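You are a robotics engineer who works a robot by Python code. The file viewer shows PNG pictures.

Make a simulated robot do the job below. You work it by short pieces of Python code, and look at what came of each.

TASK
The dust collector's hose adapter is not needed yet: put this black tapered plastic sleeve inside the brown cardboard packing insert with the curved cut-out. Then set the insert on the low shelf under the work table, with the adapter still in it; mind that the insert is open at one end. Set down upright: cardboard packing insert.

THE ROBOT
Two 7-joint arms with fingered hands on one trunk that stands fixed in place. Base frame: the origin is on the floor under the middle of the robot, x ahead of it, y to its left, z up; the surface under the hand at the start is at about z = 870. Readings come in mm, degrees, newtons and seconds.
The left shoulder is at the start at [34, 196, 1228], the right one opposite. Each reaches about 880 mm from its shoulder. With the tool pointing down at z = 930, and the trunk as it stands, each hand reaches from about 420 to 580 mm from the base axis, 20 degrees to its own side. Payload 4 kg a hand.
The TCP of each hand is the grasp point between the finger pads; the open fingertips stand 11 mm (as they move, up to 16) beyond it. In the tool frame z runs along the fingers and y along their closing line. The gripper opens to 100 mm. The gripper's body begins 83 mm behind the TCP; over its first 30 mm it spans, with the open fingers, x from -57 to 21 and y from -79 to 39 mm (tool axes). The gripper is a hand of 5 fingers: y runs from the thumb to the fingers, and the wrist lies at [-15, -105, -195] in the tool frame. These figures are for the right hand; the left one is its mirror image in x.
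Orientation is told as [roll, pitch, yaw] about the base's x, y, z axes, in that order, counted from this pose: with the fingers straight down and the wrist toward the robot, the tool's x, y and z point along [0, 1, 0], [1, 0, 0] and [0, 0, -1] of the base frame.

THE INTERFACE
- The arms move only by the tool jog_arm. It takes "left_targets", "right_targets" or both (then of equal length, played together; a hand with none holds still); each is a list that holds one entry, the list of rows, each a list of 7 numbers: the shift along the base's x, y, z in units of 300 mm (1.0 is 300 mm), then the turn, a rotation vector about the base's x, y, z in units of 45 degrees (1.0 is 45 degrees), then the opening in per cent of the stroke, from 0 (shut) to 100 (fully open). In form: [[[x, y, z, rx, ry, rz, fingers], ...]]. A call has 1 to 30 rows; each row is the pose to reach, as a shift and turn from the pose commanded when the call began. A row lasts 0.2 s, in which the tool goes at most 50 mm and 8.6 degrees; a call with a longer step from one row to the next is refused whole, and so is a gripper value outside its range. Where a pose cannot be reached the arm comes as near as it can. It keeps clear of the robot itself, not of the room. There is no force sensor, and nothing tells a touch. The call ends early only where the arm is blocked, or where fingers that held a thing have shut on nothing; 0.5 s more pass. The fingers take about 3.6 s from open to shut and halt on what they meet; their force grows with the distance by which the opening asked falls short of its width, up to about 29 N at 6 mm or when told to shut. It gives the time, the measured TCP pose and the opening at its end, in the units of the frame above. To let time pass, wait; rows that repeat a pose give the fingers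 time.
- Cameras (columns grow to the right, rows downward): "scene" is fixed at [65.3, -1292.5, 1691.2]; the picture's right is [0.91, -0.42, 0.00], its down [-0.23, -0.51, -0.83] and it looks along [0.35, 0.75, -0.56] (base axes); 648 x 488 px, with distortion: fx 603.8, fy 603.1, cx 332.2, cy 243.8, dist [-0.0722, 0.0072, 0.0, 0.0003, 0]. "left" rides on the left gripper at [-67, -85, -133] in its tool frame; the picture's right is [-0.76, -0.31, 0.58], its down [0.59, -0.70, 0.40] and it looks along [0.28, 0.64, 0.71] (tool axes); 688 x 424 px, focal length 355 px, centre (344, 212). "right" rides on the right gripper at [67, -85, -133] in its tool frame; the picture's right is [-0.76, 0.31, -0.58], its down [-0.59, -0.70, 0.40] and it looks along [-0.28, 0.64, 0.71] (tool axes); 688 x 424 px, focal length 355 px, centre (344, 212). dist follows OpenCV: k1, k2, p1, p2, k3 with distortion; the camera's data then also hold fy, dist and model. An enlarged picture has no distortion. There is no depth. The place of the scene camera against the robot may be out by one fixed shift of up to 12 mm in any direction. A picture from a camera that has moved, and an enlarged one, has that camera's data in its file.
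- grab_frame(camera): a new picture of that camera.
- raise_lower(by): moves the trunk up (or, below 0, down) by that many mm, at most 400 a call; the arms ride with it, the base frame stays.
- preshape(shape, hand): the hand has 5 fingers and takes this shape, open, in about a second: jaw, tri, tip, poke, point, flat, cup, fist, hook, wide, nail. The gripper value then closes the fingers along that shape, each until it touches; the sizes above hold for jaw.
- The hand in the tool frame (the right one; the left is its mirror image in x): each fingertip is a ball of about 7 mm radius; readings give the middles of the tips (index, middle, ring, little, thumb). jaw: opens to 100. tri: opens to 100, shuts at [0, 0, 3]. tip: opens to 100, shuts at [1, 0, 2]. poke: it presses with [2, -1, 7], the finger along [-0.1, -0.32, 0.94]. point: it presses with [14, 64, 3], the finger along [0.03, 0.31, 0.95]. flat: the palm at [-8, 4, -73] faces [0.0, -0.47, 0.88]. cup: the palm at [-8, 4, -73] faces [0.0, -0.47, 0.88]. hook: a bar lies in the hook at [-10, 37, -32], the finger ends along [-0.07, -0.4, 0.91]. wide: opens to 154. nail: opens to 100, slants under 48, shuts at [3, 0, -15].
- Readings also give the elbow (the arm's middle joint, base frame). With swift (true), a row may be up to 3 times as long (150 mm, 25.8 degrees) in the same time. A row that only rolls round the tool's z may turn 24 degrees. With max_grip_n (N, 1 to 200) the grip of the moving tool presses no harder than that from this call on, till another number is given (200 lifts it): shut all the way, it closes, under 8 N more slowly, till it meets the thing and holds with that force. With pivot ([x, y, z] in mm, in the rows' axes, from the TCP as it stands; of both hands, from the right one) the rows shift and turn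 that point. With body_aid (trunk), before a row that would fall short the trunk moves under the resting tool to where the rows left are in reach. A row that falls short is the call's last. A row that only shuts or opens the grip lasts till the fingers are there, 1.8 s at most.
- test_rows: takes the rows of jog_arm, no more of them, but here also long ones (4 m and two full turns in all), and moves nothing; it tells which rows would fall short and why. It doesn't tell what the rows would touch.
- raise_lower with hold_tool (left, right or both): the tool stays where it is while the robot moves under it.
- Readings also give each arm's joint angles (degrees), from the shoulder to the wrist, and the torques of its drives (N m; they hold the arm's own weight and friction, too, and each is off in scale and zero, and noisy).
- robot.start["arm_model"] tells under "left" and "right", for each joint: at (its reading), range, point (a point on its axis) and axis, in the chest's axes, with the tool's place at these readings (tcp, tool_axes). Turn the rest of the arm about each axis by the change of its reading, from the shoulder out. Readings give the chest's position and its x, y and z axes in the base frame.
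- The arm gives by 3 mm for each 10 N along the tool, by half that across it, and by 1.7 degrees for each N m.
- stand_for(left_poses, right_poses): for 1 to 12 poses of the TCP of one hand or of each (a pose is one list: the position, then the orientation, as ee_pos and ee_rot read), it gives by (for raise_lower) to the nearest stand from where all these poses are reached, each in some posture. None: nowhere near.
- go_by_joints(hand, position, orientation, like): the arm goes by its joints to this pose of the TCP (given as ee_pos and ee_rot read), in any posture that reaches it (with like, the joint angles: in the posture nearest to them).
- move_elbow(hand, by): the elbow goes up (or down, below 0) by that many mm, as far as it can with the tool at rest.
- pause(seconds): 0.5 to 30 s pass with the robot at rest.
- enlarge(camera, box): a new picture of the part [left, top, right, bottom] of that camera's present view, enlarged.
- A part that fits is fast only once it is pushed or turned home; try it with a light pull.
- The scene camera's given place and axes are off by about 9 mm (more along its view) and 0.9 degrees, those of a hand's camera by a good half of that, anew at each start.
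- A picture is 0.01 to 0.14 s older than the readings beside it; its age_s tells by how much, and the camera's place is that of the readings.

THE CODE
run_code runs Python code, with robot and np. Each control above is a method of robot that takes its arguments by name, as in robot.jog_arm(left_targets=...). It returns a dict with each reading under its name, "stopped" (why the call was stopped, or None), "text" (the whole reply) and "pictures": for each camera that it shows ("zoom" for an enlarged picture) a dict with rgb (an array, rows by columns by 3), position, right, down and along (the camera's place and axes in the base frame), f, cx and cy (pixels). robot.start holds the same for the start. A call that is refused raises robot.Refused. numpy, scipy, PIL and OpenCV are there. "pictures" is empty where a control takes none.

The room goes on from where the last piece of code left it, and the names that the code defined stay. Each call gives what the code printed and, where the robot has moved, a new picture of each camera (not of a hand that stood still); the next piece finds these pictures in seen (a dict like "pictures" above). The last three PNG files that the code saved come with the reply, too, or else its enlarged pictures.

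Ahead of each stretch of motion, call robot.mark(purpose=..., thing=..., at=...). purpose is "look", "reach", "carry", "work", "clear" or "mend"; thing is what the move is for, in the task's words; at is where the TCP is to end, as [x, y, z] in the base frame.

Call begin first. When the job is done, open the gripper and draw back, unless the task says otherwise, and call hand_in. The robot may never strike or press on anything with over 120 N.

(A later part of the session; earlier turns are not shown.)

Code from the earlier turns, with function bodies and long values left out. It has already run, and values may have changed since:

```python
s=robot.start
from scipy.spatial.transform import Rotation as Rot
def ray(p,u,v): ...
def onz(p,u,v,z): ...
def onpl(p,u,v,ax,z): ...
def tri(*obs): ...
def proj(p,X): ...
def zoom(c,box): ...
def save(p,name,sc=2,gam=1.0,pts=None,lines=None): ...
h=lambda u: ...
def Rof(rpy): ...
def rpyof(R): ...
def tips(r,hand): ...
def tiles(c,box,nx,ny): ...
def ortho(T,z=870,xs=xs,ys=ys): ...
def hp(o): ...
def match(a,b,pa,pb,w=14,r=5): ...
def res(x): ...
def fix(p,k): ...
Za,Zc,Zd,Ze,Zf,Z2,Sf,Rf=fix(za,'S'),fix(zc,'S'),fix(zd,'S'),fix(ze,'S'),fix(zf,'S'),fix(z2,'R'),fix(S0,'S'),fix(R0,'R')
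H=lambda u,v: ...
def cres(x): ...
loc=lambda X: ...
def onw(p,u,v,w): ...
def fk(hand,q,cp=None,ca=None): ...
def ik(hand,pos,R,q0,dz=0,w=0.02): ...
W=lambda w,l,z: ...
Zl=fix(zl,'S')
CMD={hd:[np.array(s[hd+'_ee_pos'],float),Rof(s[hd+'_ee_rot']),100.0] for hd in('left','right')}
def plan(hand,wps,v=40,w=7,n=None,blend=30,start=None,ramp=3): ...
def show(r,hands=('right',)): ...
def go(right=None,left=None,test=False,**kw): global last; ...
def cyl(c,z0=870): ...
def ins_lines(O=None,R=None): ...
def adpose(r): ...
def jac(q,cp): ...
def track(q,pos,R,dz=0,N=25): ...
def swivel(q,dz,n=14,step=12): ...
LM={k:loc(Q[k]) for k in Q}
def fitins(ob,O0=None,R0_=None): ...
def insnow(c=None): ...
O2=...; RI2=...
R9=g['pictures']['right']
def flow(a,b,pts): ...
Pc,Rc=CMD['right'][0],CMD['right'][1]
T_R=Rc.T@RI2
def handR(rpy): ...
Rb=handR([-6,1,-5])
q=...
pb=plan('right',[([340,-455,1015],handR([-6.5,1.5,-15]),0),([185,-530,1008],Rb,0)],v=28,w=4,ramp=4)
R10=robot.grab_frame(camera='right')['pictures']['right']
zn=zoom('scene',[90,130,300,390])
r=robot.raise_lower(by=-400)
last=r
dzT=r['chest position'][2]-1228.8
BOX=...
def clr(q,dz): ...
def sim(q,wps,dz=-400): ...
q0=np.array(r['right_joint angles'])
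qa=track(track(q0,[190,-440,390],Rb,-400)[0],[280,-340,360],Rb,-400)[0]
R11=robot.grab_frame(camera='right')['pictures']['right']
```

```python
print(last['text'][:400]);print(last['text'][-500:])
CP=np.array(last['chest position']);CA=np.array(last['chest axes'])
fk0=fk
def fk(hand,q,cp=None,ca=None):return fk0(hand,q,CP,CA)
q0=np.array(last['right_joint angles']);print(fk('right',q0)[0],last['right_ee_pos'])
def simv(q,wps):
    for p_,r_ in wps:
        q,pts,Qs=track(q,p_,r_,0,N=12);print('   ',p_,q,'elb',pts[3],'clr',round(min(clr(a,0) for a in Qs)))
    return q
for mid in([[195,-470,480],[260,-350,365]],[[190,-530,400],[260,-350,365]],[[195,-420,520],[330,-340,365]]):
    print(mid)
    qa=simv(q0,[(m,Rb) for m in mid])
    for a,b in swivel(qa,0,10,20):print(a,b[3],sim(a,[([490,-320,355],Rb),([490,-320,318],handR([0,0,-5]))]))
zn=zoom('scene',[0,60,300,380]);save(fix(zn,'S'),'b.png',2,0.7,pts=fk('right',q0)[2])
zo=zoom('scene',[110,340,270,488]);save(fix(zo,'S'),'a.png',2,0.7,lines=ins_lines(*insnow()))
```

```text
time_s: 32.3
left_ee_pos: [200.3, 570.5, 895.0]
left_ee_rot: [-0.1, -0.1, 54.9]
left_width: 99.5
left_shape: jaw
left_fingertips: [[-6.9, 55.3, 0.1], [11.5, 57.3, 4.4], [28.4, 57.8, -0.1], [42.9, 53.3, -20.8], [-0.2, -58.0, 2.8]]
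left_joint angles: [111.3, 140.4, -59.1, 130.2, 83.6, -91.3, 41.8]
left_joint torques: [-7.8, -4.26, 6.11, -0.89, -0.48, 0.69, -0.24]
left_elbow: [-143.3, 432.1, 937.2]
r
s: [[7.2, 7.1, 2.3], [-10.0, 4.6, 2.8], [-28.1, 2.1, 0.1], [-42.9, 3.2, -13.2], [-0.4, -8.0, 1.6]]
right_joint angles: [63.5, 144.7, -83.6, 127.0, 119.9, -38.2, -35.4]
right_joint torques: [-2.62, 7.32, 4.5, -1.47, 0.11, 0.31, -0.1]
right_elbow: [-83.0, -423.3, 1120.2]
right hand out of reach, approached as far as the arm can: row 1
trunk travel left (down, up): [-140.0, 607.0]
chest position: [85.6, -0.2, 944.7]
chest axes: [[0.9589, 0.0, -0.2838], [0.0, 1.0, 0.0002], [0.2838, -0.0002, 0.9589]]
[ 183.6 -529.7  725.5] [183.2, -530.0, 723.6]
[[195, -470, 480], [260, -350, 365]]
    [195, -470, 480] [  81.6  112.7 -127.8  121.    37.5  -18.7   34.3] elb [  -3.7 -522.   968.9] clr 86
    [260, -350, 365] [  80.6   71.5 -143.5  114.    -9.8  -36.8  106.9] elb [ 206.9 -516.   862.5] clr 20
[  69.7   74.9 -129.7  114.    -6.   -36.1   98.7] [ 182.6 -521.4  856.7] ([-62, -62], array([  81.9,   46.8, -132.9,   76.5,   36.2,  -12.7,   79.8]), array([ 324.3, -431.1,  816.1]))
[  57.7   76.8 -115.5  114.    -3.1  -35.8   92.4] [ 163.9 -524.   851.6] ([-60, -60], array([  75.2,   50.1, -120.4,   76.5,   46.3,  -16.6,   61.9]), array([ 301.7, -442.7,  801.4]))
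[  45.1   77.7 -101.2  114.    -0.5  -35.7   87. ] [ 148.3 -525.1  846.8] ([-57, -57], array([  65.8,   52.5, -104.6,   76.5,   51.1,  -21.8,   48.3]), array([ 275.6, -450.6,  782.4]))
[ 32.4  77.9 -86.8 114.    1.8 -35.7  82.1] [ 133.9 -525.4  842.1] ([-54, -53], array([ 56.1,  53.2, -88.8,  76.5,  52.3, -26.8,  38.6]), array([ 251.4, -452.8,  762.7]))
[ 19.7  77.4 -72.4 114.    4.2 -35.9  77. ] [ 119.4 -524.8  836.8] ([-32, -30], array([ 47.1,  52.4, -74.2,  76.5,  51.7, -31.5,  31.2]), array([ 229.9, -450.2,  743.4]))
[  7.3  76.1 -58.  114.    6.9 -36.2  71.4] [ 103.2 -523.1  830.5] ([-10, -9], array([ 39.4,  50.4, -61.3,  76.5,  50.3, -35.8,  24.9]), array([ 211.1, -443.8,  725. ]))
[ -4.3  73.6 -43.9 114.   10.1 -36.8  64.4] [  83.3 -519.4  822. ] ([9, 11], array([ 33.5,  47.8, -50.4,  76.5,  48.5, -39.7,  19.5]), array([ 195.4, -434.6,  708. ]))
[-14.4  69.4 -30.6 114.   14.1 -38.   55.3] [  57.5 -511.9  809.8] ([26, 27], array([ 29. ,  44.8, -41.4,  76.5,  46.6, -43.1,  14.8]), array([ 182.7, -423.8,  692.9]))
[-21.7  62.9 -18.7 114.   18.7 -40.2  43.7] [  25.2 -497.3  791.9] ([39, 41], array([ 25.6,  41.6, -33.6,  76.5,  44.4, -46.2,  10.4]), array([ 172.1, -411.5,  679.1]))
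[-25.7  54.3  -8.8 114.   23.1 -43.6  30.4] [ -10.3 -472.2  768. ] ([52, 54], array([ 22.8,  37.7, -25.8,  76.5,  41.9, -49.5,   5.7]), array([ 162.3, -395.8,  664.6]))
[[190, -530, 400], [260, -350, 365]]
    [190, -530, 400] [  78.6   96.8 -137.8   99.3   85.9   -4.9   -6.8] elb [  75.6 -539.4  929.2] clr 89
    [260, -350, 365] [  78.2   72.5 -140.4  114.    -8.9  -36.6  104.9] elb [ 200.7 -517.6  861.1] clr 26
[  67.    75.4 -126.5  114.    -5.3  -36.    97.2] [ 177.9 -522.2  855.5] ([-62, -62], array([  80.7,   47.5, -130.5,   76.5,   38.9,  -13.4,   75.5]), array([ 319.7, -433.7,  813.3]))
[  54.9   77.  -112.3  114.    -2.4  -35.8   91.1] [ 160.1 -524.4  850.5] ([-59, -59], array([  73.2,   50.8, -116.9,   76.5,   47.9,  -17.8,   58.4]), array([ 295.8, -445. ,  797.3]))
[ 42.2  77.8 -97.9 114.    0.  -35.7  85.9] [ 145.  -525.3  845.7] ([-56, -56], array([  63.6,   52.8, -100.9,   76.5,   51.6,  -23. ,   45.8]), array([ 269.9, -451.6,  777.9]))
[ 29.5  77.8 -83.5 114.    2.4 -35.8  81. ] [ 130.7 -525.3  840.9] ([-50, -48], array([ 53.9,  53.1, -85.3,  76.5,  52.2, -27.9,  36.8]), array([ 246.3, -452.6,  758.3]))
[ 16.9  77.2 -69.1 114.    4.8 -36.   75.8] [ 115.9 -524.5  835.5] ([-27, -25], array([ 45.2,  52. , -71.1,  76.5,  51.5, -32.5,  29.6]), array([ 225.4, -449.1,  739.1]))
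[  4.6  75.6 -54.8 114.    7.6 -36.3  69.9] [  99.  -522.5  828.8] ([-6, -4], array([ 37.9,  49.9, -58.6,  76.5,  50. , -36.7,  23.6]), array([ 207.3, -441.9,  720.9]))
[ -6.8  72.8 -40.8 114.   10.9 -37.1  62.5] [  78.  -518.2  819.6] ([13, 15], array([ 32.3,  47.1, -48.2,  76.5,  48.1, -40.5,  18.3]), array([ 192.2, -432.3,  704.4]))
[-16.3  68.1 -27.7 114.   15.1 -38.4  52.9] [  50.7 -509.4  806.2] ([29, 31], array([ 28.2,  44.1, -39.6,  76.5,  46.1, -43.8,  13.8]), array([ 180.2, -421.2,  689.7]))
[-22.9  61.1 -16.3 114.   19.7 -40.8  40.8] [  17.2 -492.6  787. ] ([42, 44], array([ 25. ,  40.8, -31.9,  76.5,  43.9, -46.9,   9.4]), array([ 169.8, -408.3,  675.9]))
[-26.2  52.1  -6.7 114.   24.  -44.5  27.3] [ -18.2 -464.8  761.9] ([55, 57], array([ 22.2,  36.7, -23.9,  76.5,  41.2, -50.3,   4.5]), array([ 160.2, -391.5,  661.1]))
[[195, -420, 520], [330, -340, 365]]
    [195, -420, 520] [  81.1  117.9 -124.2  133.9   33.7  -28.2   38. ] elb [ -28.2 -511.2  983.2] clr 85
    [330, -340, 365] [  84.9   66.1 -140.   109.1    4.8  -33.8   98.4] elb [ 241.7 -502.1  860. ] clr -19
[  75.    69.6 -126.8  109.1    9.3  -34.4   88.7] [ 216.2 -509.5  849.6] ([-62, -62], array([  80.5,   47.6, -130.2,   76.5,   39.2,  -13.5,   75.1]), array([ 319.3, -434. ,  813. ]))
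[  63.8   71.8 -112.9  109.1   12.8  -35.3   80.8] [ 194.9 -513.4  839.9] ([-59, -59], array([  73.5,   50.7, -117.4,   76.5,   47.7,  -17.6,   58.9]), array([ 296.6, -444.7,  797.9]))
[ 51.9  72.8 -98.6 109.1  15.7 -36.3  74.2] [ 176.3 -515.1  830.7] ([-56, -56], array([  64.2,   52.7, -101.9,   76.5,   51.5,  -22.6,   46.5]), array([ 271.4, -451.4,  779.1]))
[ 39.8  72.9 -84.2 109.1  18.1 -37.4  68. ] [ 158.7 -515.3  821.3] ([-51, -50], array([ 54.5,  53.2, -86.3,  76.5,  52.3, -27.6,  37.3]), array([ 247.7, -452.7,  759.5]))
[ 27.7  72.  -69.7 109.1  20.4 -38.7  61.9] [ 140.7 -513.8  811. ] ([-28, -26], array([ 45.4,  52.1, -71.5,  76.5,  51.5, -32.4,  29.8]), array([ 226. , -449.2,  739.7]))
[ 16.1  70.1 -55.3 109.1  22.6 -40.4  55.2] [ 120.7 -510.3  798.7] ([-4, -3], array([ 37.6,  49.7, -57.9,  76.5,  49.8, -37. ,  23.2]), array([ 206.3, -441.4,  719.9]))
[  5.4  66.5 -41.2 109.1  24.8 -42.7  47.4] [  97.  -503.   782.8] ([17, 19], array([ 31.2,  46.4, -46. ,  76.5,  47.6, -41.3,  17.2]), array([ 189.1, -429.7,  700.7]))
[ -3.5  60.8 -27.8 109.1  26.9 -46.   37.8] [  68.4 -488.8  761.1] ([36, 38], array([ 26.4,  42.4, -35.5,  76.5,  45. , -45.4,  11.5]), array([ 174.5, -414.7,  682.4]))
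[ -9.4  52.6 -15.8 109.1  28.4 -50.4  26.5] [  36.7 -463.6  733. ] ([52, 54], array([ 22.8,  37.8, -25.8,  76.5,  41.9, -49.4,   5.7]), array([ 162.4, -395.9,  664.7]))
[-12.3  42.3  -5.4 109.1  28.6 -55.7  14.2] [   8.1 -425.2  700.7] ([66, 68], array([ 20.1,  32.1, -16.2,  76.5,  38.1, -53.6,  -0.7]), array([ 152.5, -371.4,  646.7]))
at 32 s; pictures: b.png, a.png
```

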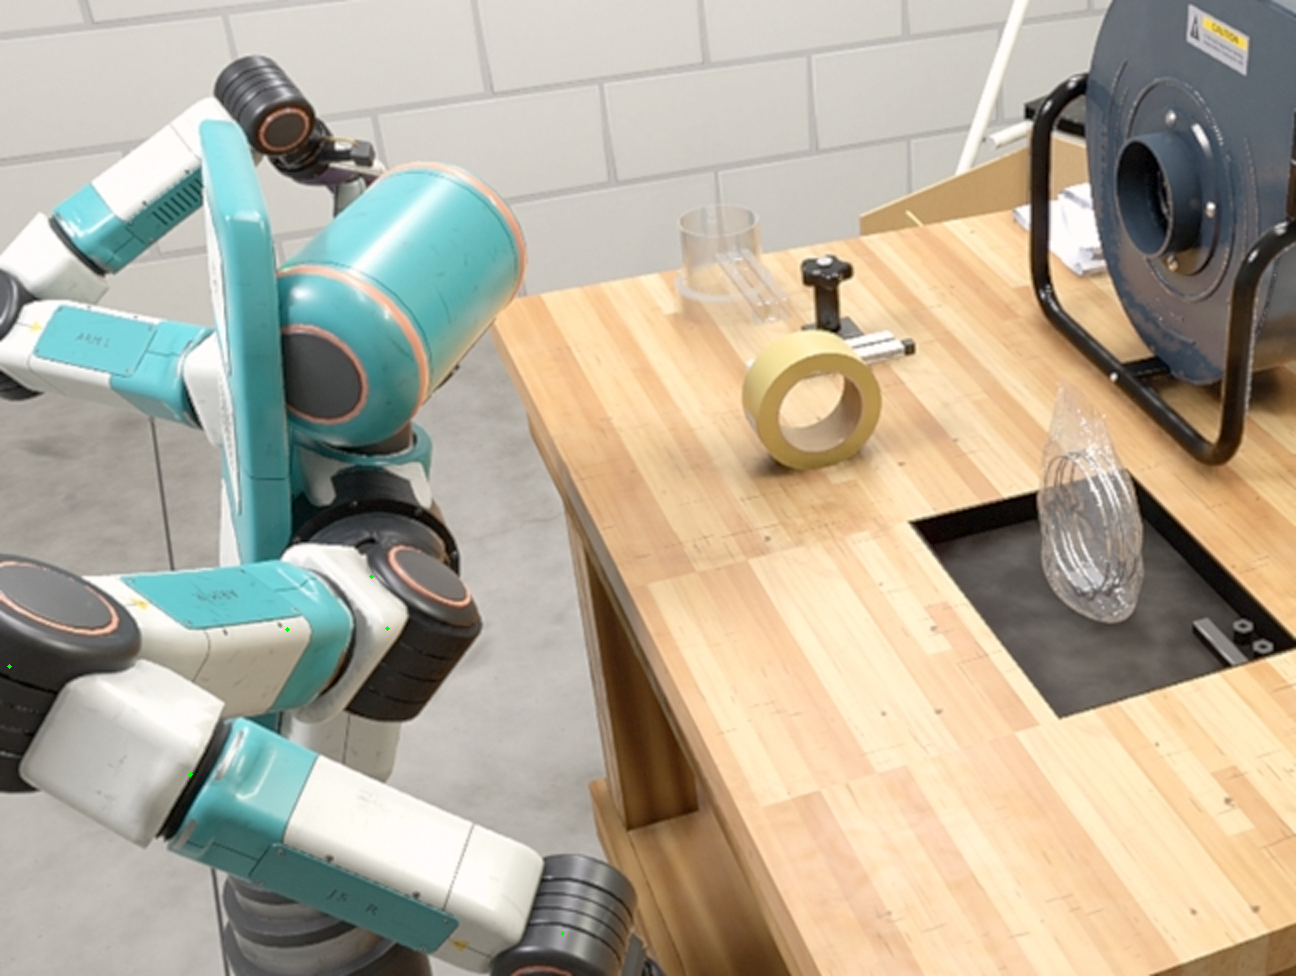

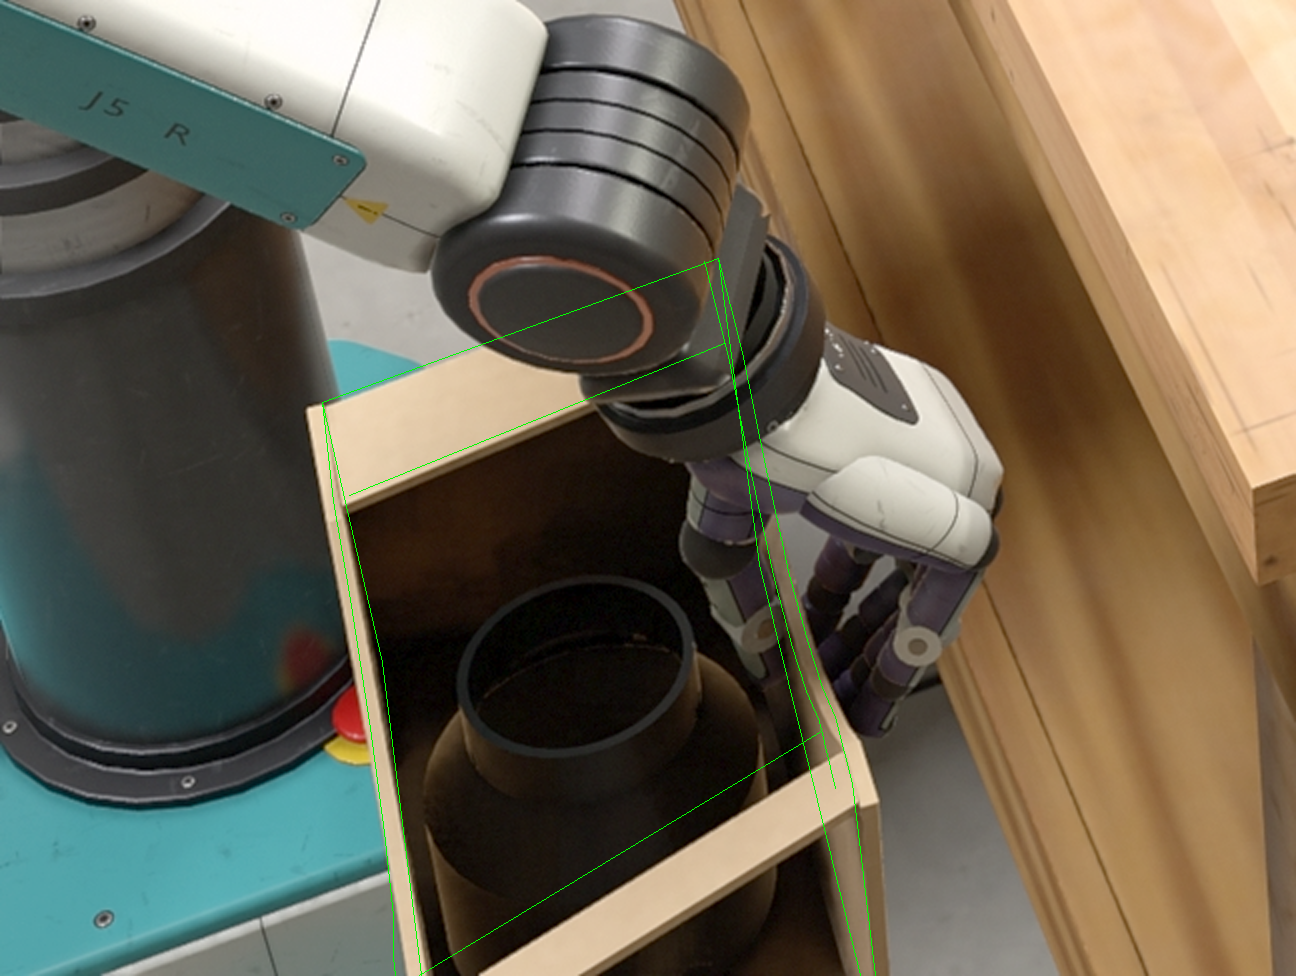

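```python
LM['H2']=np.array([119.5,1.4,4.5])
O3,RI3=fitins([(fix(zo,'S'),dict(A=(306,409),C=(345,504),E=(878,801),I=(843,752))),(fix(R11,'R'),dict(D=(531,242),B=(340,2),H2=(756,737)))],*insnow())
print((tips(last,'right')-O3)@RI3)
for mid in([[190,-420,520],[200,-340,375]],[[190,-420,520],[220,-340,375]],[[190,-420,520],[220,-320,375]],[[215,-330,375]],[[190,-350,620],[225,-330,375]]):
    print(mid)
    qa=simv(q0,[(m,Rb) for m in mid])
    for a,b in swivel(qa,0,12,20)[1::2]:print(a,b[3],sim(a,[([490,-320,355],Rb),([490,-320,318],handR([0,0,-5]))])[0])
```

```text
O [  51.6 -628.7  648.2] rpy [-4.1  2.8 -2.8] res 1.1
bottom corners [[  51.6 -628.7  648.2]
 [ 175.3 -634.7  642.1]
 [ 185.3 -412.5  626.3]
 [  61.6 -406.5  632.5]]
[[127.8 107.2  84.9]
 [127.8  89.8  84.4]
 [128.7  71.5  87. ]
 [135.5  57.   98.9]
 [114.7  97.4  89.4]]
[[190, -420, 520], [200, -340, 375]]
    [190, -420, 520] [  82.   119.  -125.3  134.    33.9  -28.1   36.8] elb [ -34.4 -508.5  983.1] clr 88
    [200, -340, 375] [  75.3   74.7 -145.5  119.8  -20.   -43.   111.9] elb [ 182.9 -522.8  862.6] clr 45
[  50.8   79.6 -116.8  119.8  -15.6  -40.6  100.9] [ 143.1 -528.8  858.4] [-60, -60]
[ 24.5  80.6 -87.9 119.8 -12.4 -39.4  93.5] [ 117.5 -529.8  854.3] [-53, -51]
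[ -1.6  79.2 -58.9 119.8  -8.8 -38.5  85.5] [  91.3 -528.4  849.1] [-10, -8]
[-25.1  73.6 -31.  119.8  -2.4 -37.6  72.1] [  49.7 -521.   838.4] [21, 22]
[-37.7  60.2  -9.8 119.8   9.5 -38.6  47.3] [ -20.2 -491.3  812.6] [41, 43]
[-39.2  41.4   4.  119.8  21.6 -44.2  17.8] [ -89.9 -424.8  770.1] [65, 67]
[[190, -420, 520], [220, -340, 375]]
    [190, -420, 520] [  82.   119.  -125.3  134.    33.9  -28.1   36.8] elb [ -34.4 -508.5  983.1] clr 88
    [220, -340, 375] [  77.9   73.9 -145.2  119.   -16.   -41.5  109.7] elb [ 190.4 -521.2  864.1] clr 38
[  53.8   78.9 -116.7  119.   -11.1  -39.6   97.8] [ 149.5 -527.8  857.6] [-60, -60]
[ 27.7  80.  -87.8 119.   -7.5 -38.8  89.7] [ 122.9 -528.9  851.8] [-54, -52]
[  1.7  78.5 -58.9 119.   -3.5 -38.3  81.1] [  95.7 -527.4  844.7] [-10, -9]
[-21.4  72.7 -31.1 119.    3.1 -38.2  67.1] [  53.1 -519.2  831.1] [22, 24]
[-33.9  58.8  -9.6 119.   14.1 -40.7  42.3] [ -16.9 -487.   800.1] [45, 47]
[-35.2  39.    4.8 119.   24.1 -47.8  13.4] [ -84.7 -414.   751.1] [68, 70]
[[190, -420, 520], [220, -320, 375]]
    [190, -420, 520] [  82.   119.  -125.3  134.    33.9  -28.1   36.8] elb [ -34.4 -508.5  983.1] clr 88
    [220, -320, 375] [  76.6   71.1 -144.6  120.6  -15.   -45.4  110.4] elb [ 202.9 -515.2  854.4] clr 25
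[  53.    76.8 -116.2  120.6  -10.3  -43.3   97.6] [ 156.1 -524.   846.9] [-60, -60]
[ 27.2  77.9 -87.2 120.6  -6.8 -42.4  88.7] [ 124.6 -525.5  840.1] [-53, -51]
[  1.5  76.1 -58.3 120.6  -2.9 -41.9  79.2] [  92.2 -523.2  831.6] [-9, -7]
[-20.8  69.3 -30.7 120.6   3.4 -41.9  64. ] [  42.8 -511.7  815.5] [24, 26]
[-32.6  54.   -9.6 120.6  13.3 -44.5  38.8] [ -31.5 -470.8  781.9] [49, 51]
[-33.8  33.2   5.  120.6  21.7 -51.3  10. ] [ -95.8 -386.4  733.4] [73, 75]
[[215, -330, 375]]
    [215, -330, 375] [  76.5   72.8 -144.9  120.1  -16.5  -43.8  110.5] elb [ 194.4 -518.9  858.9] clr 34
[  52.5   78.1 -116.4  120.1  -11.8  -41.7   98.4] [ 150.9 -526.3  852.6] [-60, -60]
[ 26.5  79.2 -87.4 120.1  -8.3 -40.7  90.1] [ 122.2 -527.6  846.8] [-53, -51]
[  0.7  77.5 -58.5 120.1  -4.4 -40.1  81.2] [  92.6 -525.7  839.5] [-10, -8]
[-22.1  71.3 -30.8 120.1   2.  -39.9  66.7] [  46.8 -516.2  825.4] [23, 25]
[-34.2  56.7  -9.6 120.1  12.8 -42.   41.6] [ -25.6 -480.3  794.2] [46, 48]
[-35.5  36.6   4.7 120.1  22.5 -48.8  12.6] [ -92.5 -403.   746.7] [70, 72]
[[190, -350, 620], [225, -330, 375]]
    [190, -350, 620] [-66.   44.6  59.3 134.6 -95.3  62.4 172. ] elb [-117.6 -455.8  894.4] clr -54
    [225, -330, 375] [ -30.4   20.    14.2  119.6 -154.1   57.7  171.8] elb [-109.2 -320.4  699.3] clr 59
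[ -21.6   -2.3   29.   119.6 -155.3   68.8  145.8] [ -86.4 -197.1  652.5] [83, 93]
[  -7.   -20.6   47.6  119.6 -161.1   78.2  121.8] [ -8.  -96.7 629.3] [83, 93]
[  12.7  -31.4   70.3  119.6 -169.1   83.9  100.1] [ 94.4 -42.  631.5] [83, 93]
[  34.9  -33.8   95.   119.6 -177.7   86.3   80. ] [197.4 -30.3 652.1] [83, 93]
[  56.4  -28.1  119.1  119.6 -186.7   85.5   59.2] [295.5 -58.  688.3] [-10, 90]
[  74.3  -14.2  140.2  119.6 -195.9   80.9   36.3] [ 377.5 -131.1  739.7] [51, 93]
at 32 s; pictures: none, as the robot has not moved
```

```python
Pc,Rc=CMD['right'][0],CMD['right'][1]
T_O=Rc.T@(O3-Pc);T_R=Rc.T@RI3
Rb2=handR([-6,1.5,-4]);print(rpyof(Rb2))
pd=plan('right',[([190,-430,530],handR([-5.5,2,-3.5]),0),([198,-350,380],Rb2,0)],v=22,w=4,ramp=4)
qa=simv(q0,[([190,-430,530],Rb2),([198,-350,380],Rb2)])
t=go(pd,test=True)
if 'every row is in reach' in t['text']:
    r=go(pd)
    CP=np.array(last['chest position']);CA=np.array(last['chest axes']);q0=np.array(last['right_joint angles'])
    for a,b in swivel(q0,0,13,20):print(a,b[3],sim(a,[([490,-320,355],Rb2),([490,-320,318],handR([0,0,-4]))])[0])
    R12=robot.grab_frame(camera='right')['pictures']['right']
    SH=[np.array([[x,y,232] for y in range(-500,-100,50)]) for x in(311,331)]
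    save(fix(R12,'R'),'a.png',2,0.7,lines=ins_lines(*insnow())+SH)
    zo=zoom('scene',[130,360,300,488]);save(fix(zo,'S'),'b.png',2,0.7,lines=ins_lines(*insnow()))
```

```text
[-3.7 17.9  3.3]
    [190, -430, 530] [  83.3  122.  -124.8  135.1   33.3  -29.3   36.1] elb [ -50.  -500.5  986.7] clr 90
    [198, -350, 380] [  75.2   76.1 -145.9  120.7  -21.   -45.7  112.1] elb [ 176.  -525.2  866.6] clr 52
every row is in reach
right fingertips at the last pose, as now bent (base frame): [[202.0, -343.0, 375.0], [201.0, -360.0, 376.0], [200.0, -378.0, 381.0], [206.0, -391.0, 394.0], [188.0, -350.0, 380.0]]
t 36.9 stopped None
  right ee_pos [196.8, -350.4, 379.1]
  right ee_rot [-3.5, 18.0, 3.7]
  right width 0.0
  right fingertips [[7.2, 7.1, 2.3], [-10.0, 4.6, 2.8], [-28.1, 2.1, 0.1], [-42.9, 3.2, -13.2], [0.9, -8.1, 2.5]]
  right joint angles [67.8, 78.6, -136.7, 121.0, -19.7, -44.3, 107.6]
  right joint torques [2.61, 6.28, 0.79, 2.67, -0.17, 0.1, -0.11]
  right elbow [156.8, -528.8, 864.5]
  chest [85.7, 0.4, 944.1] [-140.0, 607.0] [[0.9587, 0.0, -0.2845], [0.0001, 1.0, 0.0001], [0.2845, -0.0001, 0.9587]]
[  55.    80.5 -122.2  121.   -18.1  -43.3  103.2] [ 142.8 -529.9  864.7] [-61, -60]
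[  41.8   81.5 -107.7  121.   -16.8  -42.5   99.8] [ 130.1 -530.7  863.1] [-57, -57]
[ 28.5  81.8 -93.2 121.  -15.6 -41.9  96.8] [ 119.1 -531.   861.5] [-54, -53]
[ 15.1  81.7 -78.7 121.  -14.4 -41.4  93.8] [ 108.4 -530.9  859.7] [-32, -31]
[  1.8  81.  -64.2 121.  -13.  -40.9  90.5] [  96.8 -530.3  857.6] [-11, -9]
[-11.2  79.6 -49.8 121.  -11.2 -40.3  86.3] [  82.5 -529.   854.7] [7, 9]
[-23.3  76.9 -35.5 121.   -8.5 -39.6  80.4] [  62.8 -525.9  850.2] [21, 23]
[-33.2  72.2 -22.4 121.   -4.3 -39.   71.2] [  34.  -518.7  842.2] [32, 33]
[-39.2  65.  -12.  121.    1.8 -38.8  58.5] [  -3.2 -504.1  829.5] [40, 42]
[-41.7  56.5  -4.2 121.    8.5 -39.6  44. ] [ -42.1 -480.6  812.3] [50, 52]
[-42.   47.2   2.1 121.   15.1 -41.7  28.9] [ -77.8 -448.1  791.4] [60, 62]
[-40.8  37.2   7.8 121.   20.7 -45.   14. ] [-107.3 -406.3  767.2] [72, 74]
[-38.5  26.6  13.6 121.   24.9 -49.5  -0.5] [-127.2 -355.7  740.3] [80, 84]
at 37 s; pictures: scene, right, a.png, b.png
```

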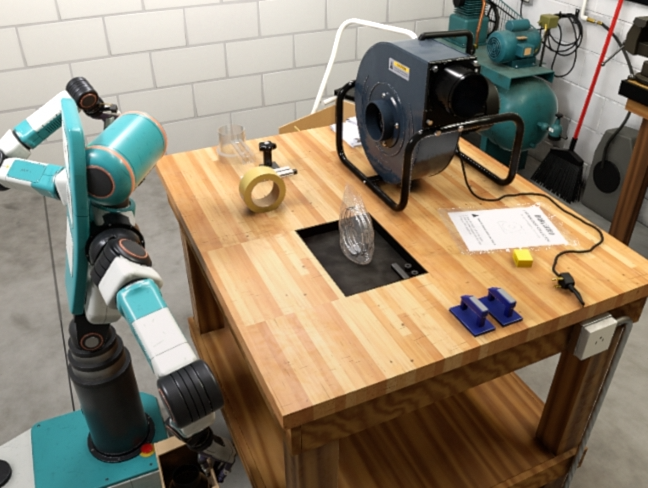

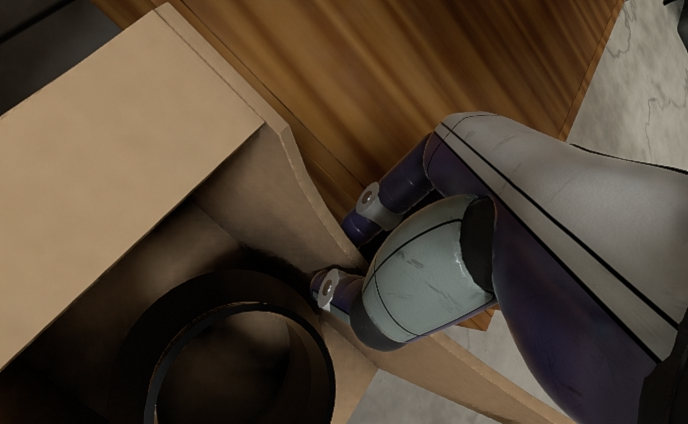

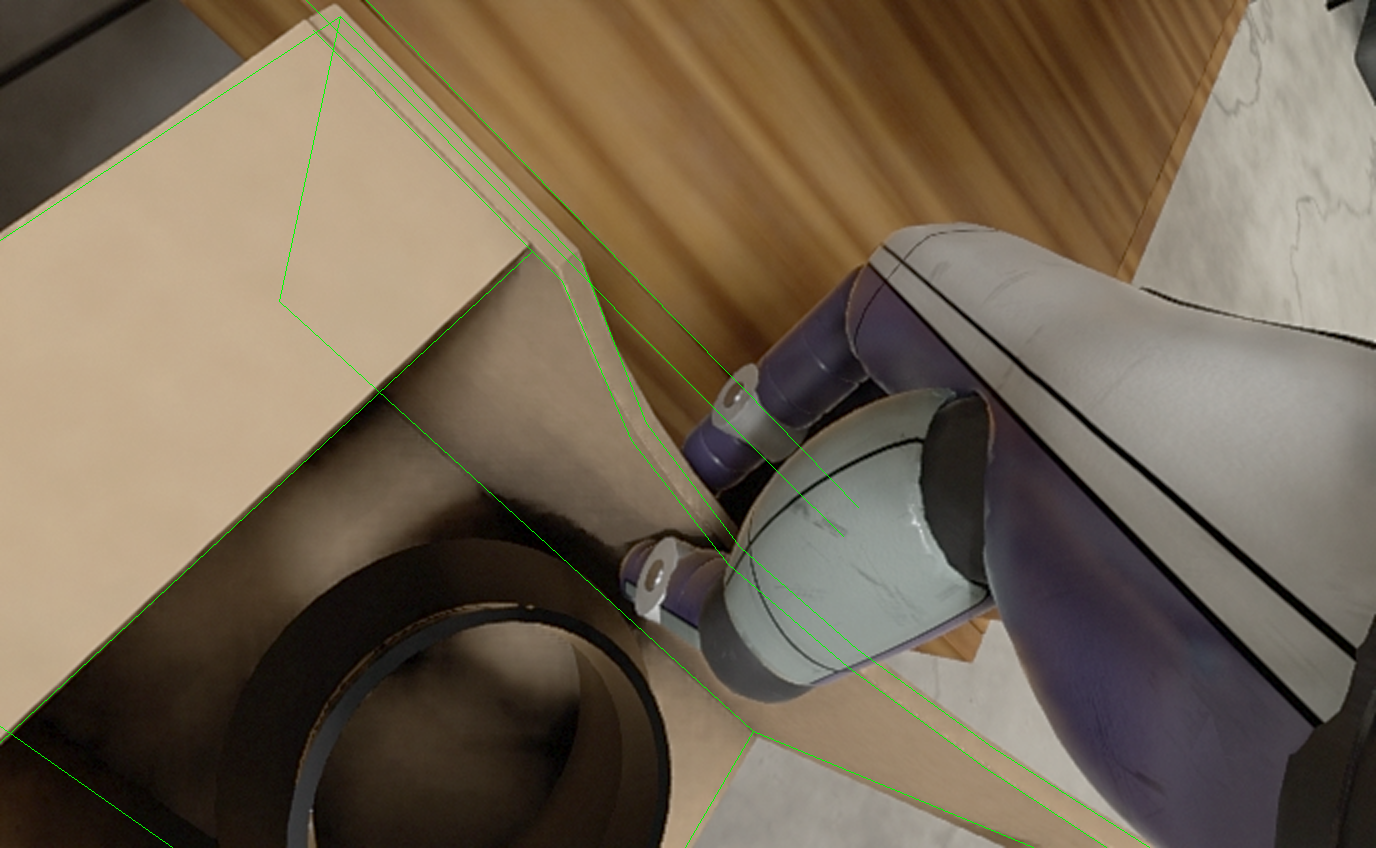

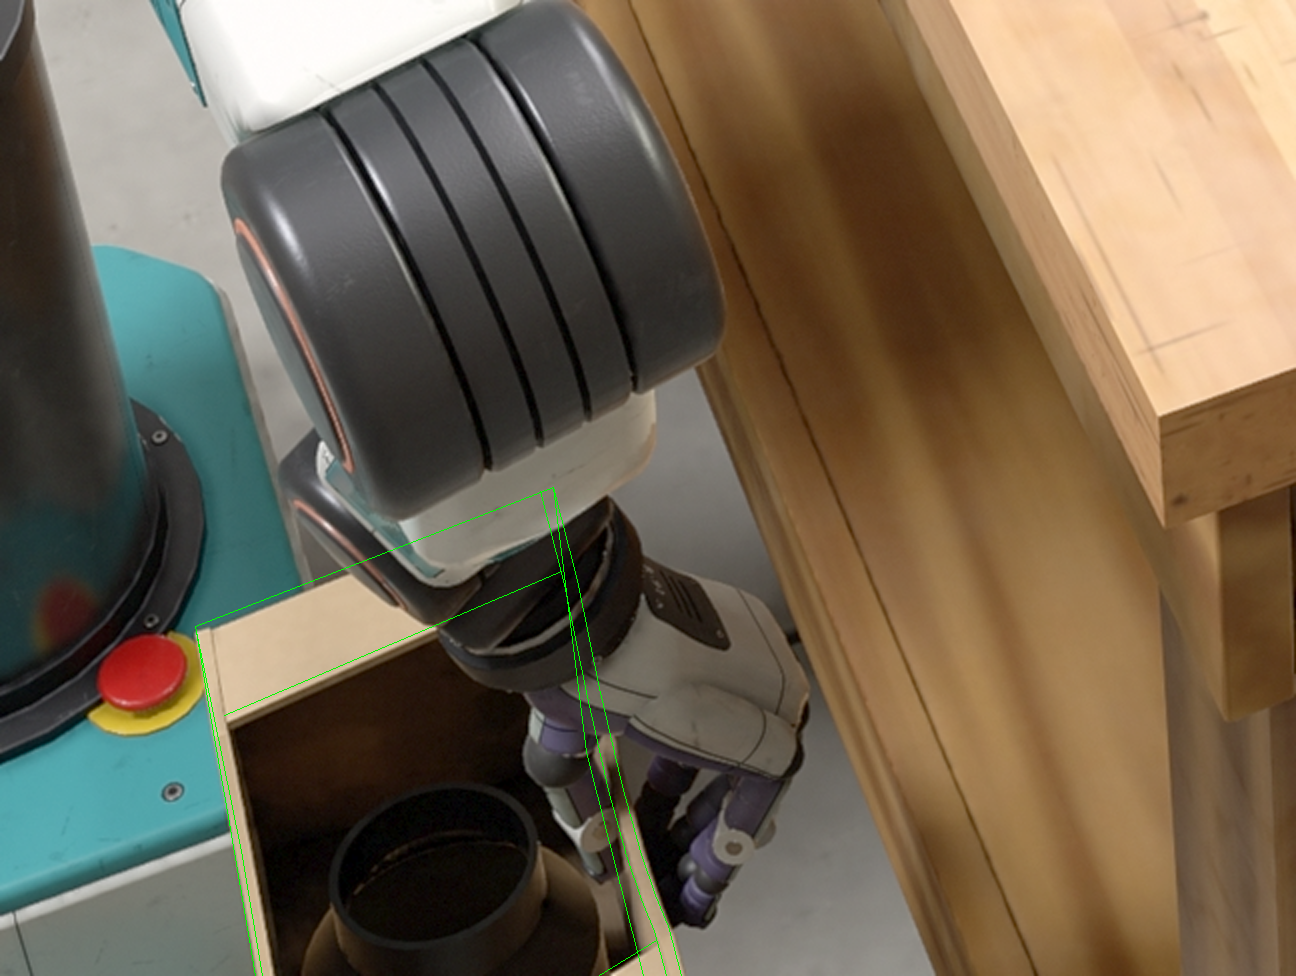

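```python
r=robot.move_elbow(hand='right',by=-80);last=r;show(r);print(r['text'][-420:])
CP=np.array(last['chest position']);CA=np.array(last['chest axes']);q0=np.array(last['right_joint angles'])
print(sim(q0,[([490,-320,355],Rb2),([490,-320,318],handR([0,0,-4]))]))
R13=robot.grab_frame(camera='right')['pictures']['right']
save(fix(R13,'R'),'a.png',2,0.7,lines=ins_lines(*insnow())+SH)
```

```text
t 40.0 stopped None
  right ee_pos [196.7, -350.2, 378.6]
  right ee_rot [-3.6, 17.9, 3.2]
  right width 0.0
  right fingertips [[5.6, 5.4, 2.2], [-10.0, 4.6, 2.8], [-27.2, 1.9, 0.3], [-42.9, 3.2, -13.2], [-0.3, -7.9, 2.4]]
  right joint angles [-35.0, 70.4, -19.8, 120.9, -3.6, -39.1, 69.2]
  right joint torques [-0.21, 6.03, 1.88, 3.1, -0.2, 0.15, -0.05]
  right elbow [23.6, -515.5, 839.7]
  chest [85.7, 0.4, 944.4] [-140.0, 607.0] [[0.9587, 0.0, -0.2843], [0.0, 1.0, 0.0001], [0.2843, -0.0001, 0.9587]]
.2], [-0.3, -7.9, 2.4]]
right_joint angles: [-35.0, 70.4, -19.8, 120.9, -3.6, -39.1, 69.2]
right_joint torques: [-0.21, 6.03, 1.88, 3.1, -0.2, 0.15, -0.05]
right_elbow: [23.6, -515.5, 839.7]
right hand out of reach, approached as far as the arm can: row 1
trunk travel left (down, up): [-140.0, 607.0]
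chest position: [85.7, 0.4, 944.4]
chest axes: [[0.9587, 0.0, -0.2843], [0.0, 1.0, 0.0001], [0.2843, -0.0001, 0.9587]]
([33, 35], array([ 26.9,  44.1, -39.2,  78.5,  40.3, -43.7,  19. ]), array([ 174.8, -420.5,  687.8]))
at 40 s; pictures: scene, a.png
```

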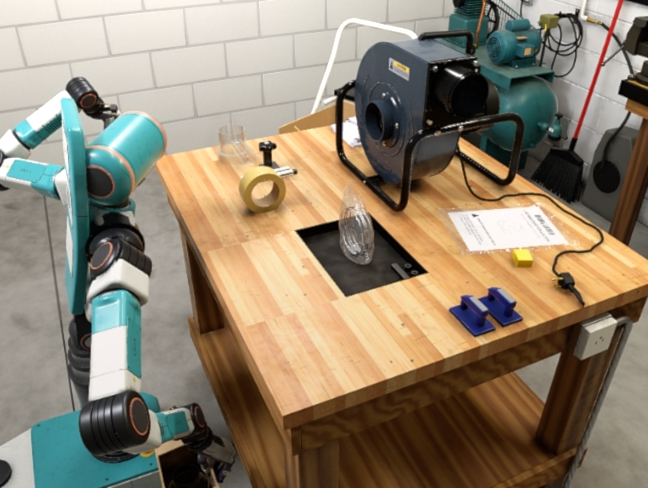

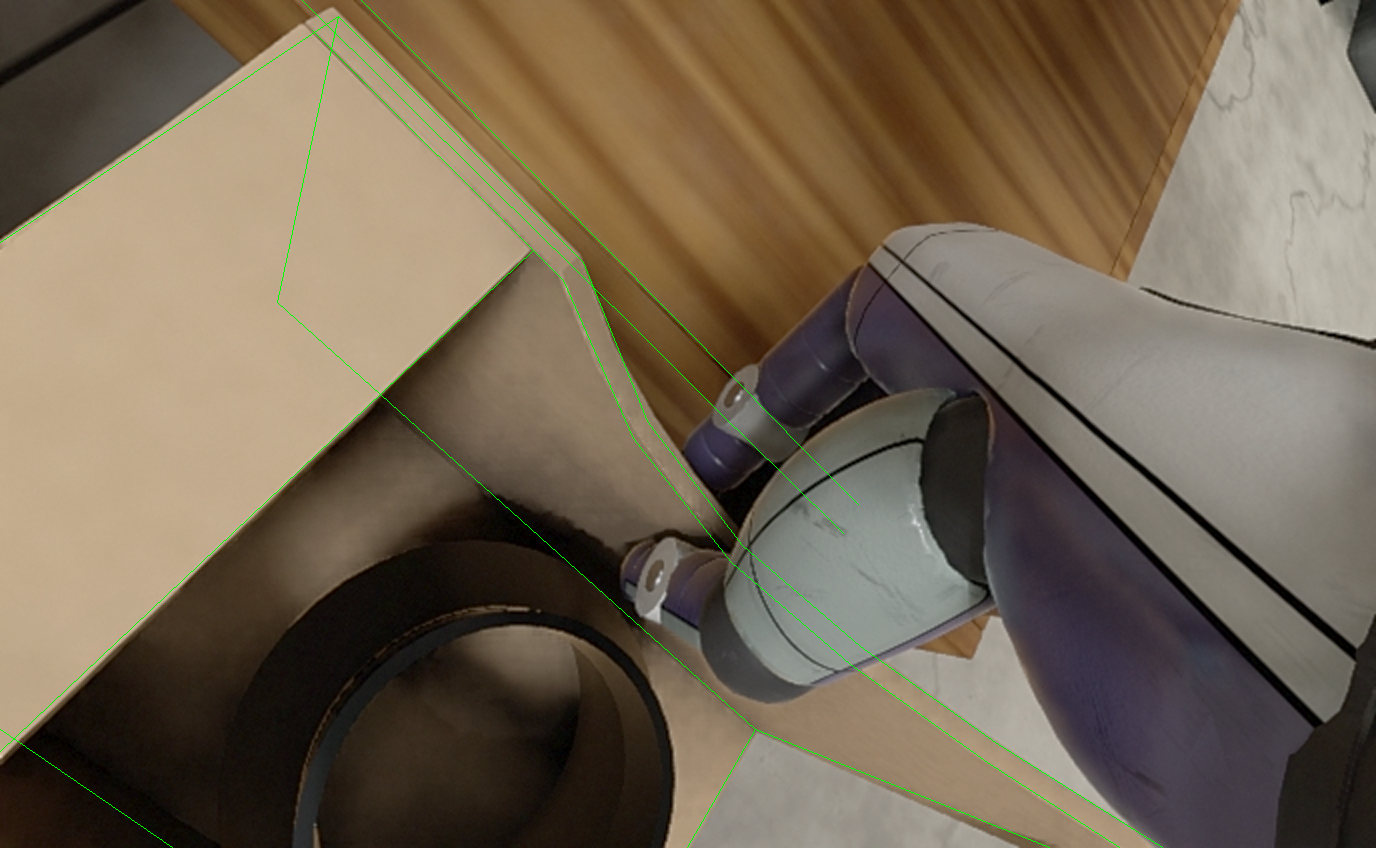

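```python
r=robot.move_elbow(hand='right',by=-55);last=r;show(r);print(r['text'][-300:])
CP=np.array(last['chest position']);CA=np.array(last['chest axes']);q0=np.array(last['right_joint angles'])
Rin=handR([-3,1,-2])
o=sim(q0,[([340,-318,366],Rb2),([500,-305,345],Rin),([500,-305,318],Rin),([500,-305,378],Rin)]);print(o)
pi_=plan('right',[([340,-318,366],handR([-5.5,1.5,-3]),0),([500,-305,345],Rin,0)],v=24,w=4,ramp=4)
t=go(pi_,test=True)
if min(o[0])>35 and 'every row is in reach' in t['text']:
    r=go(pi_);q0=np.array(last['right_joint angles']);print(clr(q0,0))
    R14=robot.grab_frame(camera='right')['pictures']['right']
    save(fix(R14,'R'),'a.png',2,0.7,lines=ins_lines(*insnow())+SH)
    zo=zoom('scene',[215,380,345,488]);save(fix(zo,'S'),'b.png',2,0.6,lines=ins_lines(*insnow()))
    save(zo,'c.png',2,0.6)
```

```text
t 41.5 stopped None
  right ee_pos [196.5, -350.1, 378.7]
  right ee_rot [-3.6, 17.9, 3.2]
  right width 0.0
  right fingertips [[5.6, 5.4, 2.2], [-10.0, 4.6, 2.8], [-27.2, 1.9, 0.3], [-42.9, 3.2, -13.2], [-0.3, -7.9, 2.4]]
  right joint angles [-41.9, 43.6, 4.0, 121.0, 16.5, -42.5, 24.5]
  right joint torques [-2.53, 4.27, 2.66, 3.53, -0.12, 0.34, -0.05]
  right elbow [-91.3, -432.0, 780.0]
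  chest [85.7, 0.4, 944.3] [-140.0, 607.0] [[0.9587, 0.0001, -0.2843], [0.0, 1.0, 0.0001], [0.2843, -0.0001, 0.9587]]
.0, 121.0, 16.5, -42.5, 24.5]
right_joint torques: [-2.53, 4.27, 2.66, 3.53, -0.12, 0.34, -0.05]
right_elbow: [-91.3, -432.0, 780.0]
trunk travel left (down, up): [-140.0, 607.0]
chest position: [85.7, 0.4, 944.3]
chest axes: [[0.9587, 0.0001, -0.2843], [0.0, 1.0, 0.0001], [0.2843, -0.0001, 0.9587]]
([80, 70, 72, 52], array([ 20.5,  35.8, -18.8,  90.2,  31.3, -63.6,  10.2]), array([ 153.2, -388.3,  657.6]))
every row is in reach
right fingertips at the last pose, as now bent (base frame): [[503.0, -298.0, 341.0], [503.0, -314.0, 340.0], [503.0, -331.0, 344.0], [510.0, -347.0, 357.0], [490.0, -306.0, 345.0]]
t 45.1 stopped None
  right ee_pos [498.0, -303.4, 343.3]
  right ee_rot [-0.5, 16.9, 6.1]
  right width 0.0
  right fingertips [[5.6, 5.4, 2.2], [-10.0, 4.6, 2.8], [-27.2, 1.9, 0.3], [-42.9, 3.2, -13.2], [-0.3, -8.6, 2.2]]
  right joint angles [20.8, 33.5, -20.0, 84.5, 30.2, -58.7, 8.5]
  right joint torques [6.58, 6.11, 3.86, 4.3, -0.03, 0.47, -0.05]
  right elbow [155.9, -373.9, 649.2]
  chest [85.6, 0.5, 944.3] [-140.0, 607.0] [[0.9587, 0.0, -0.2843], [0.0, 1.0, 0.0], [0.2843, 0.0, 0.9587]]
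70.62116814068457
at 45 s; pictures: scene, right, a.png, b.png, c.png
```

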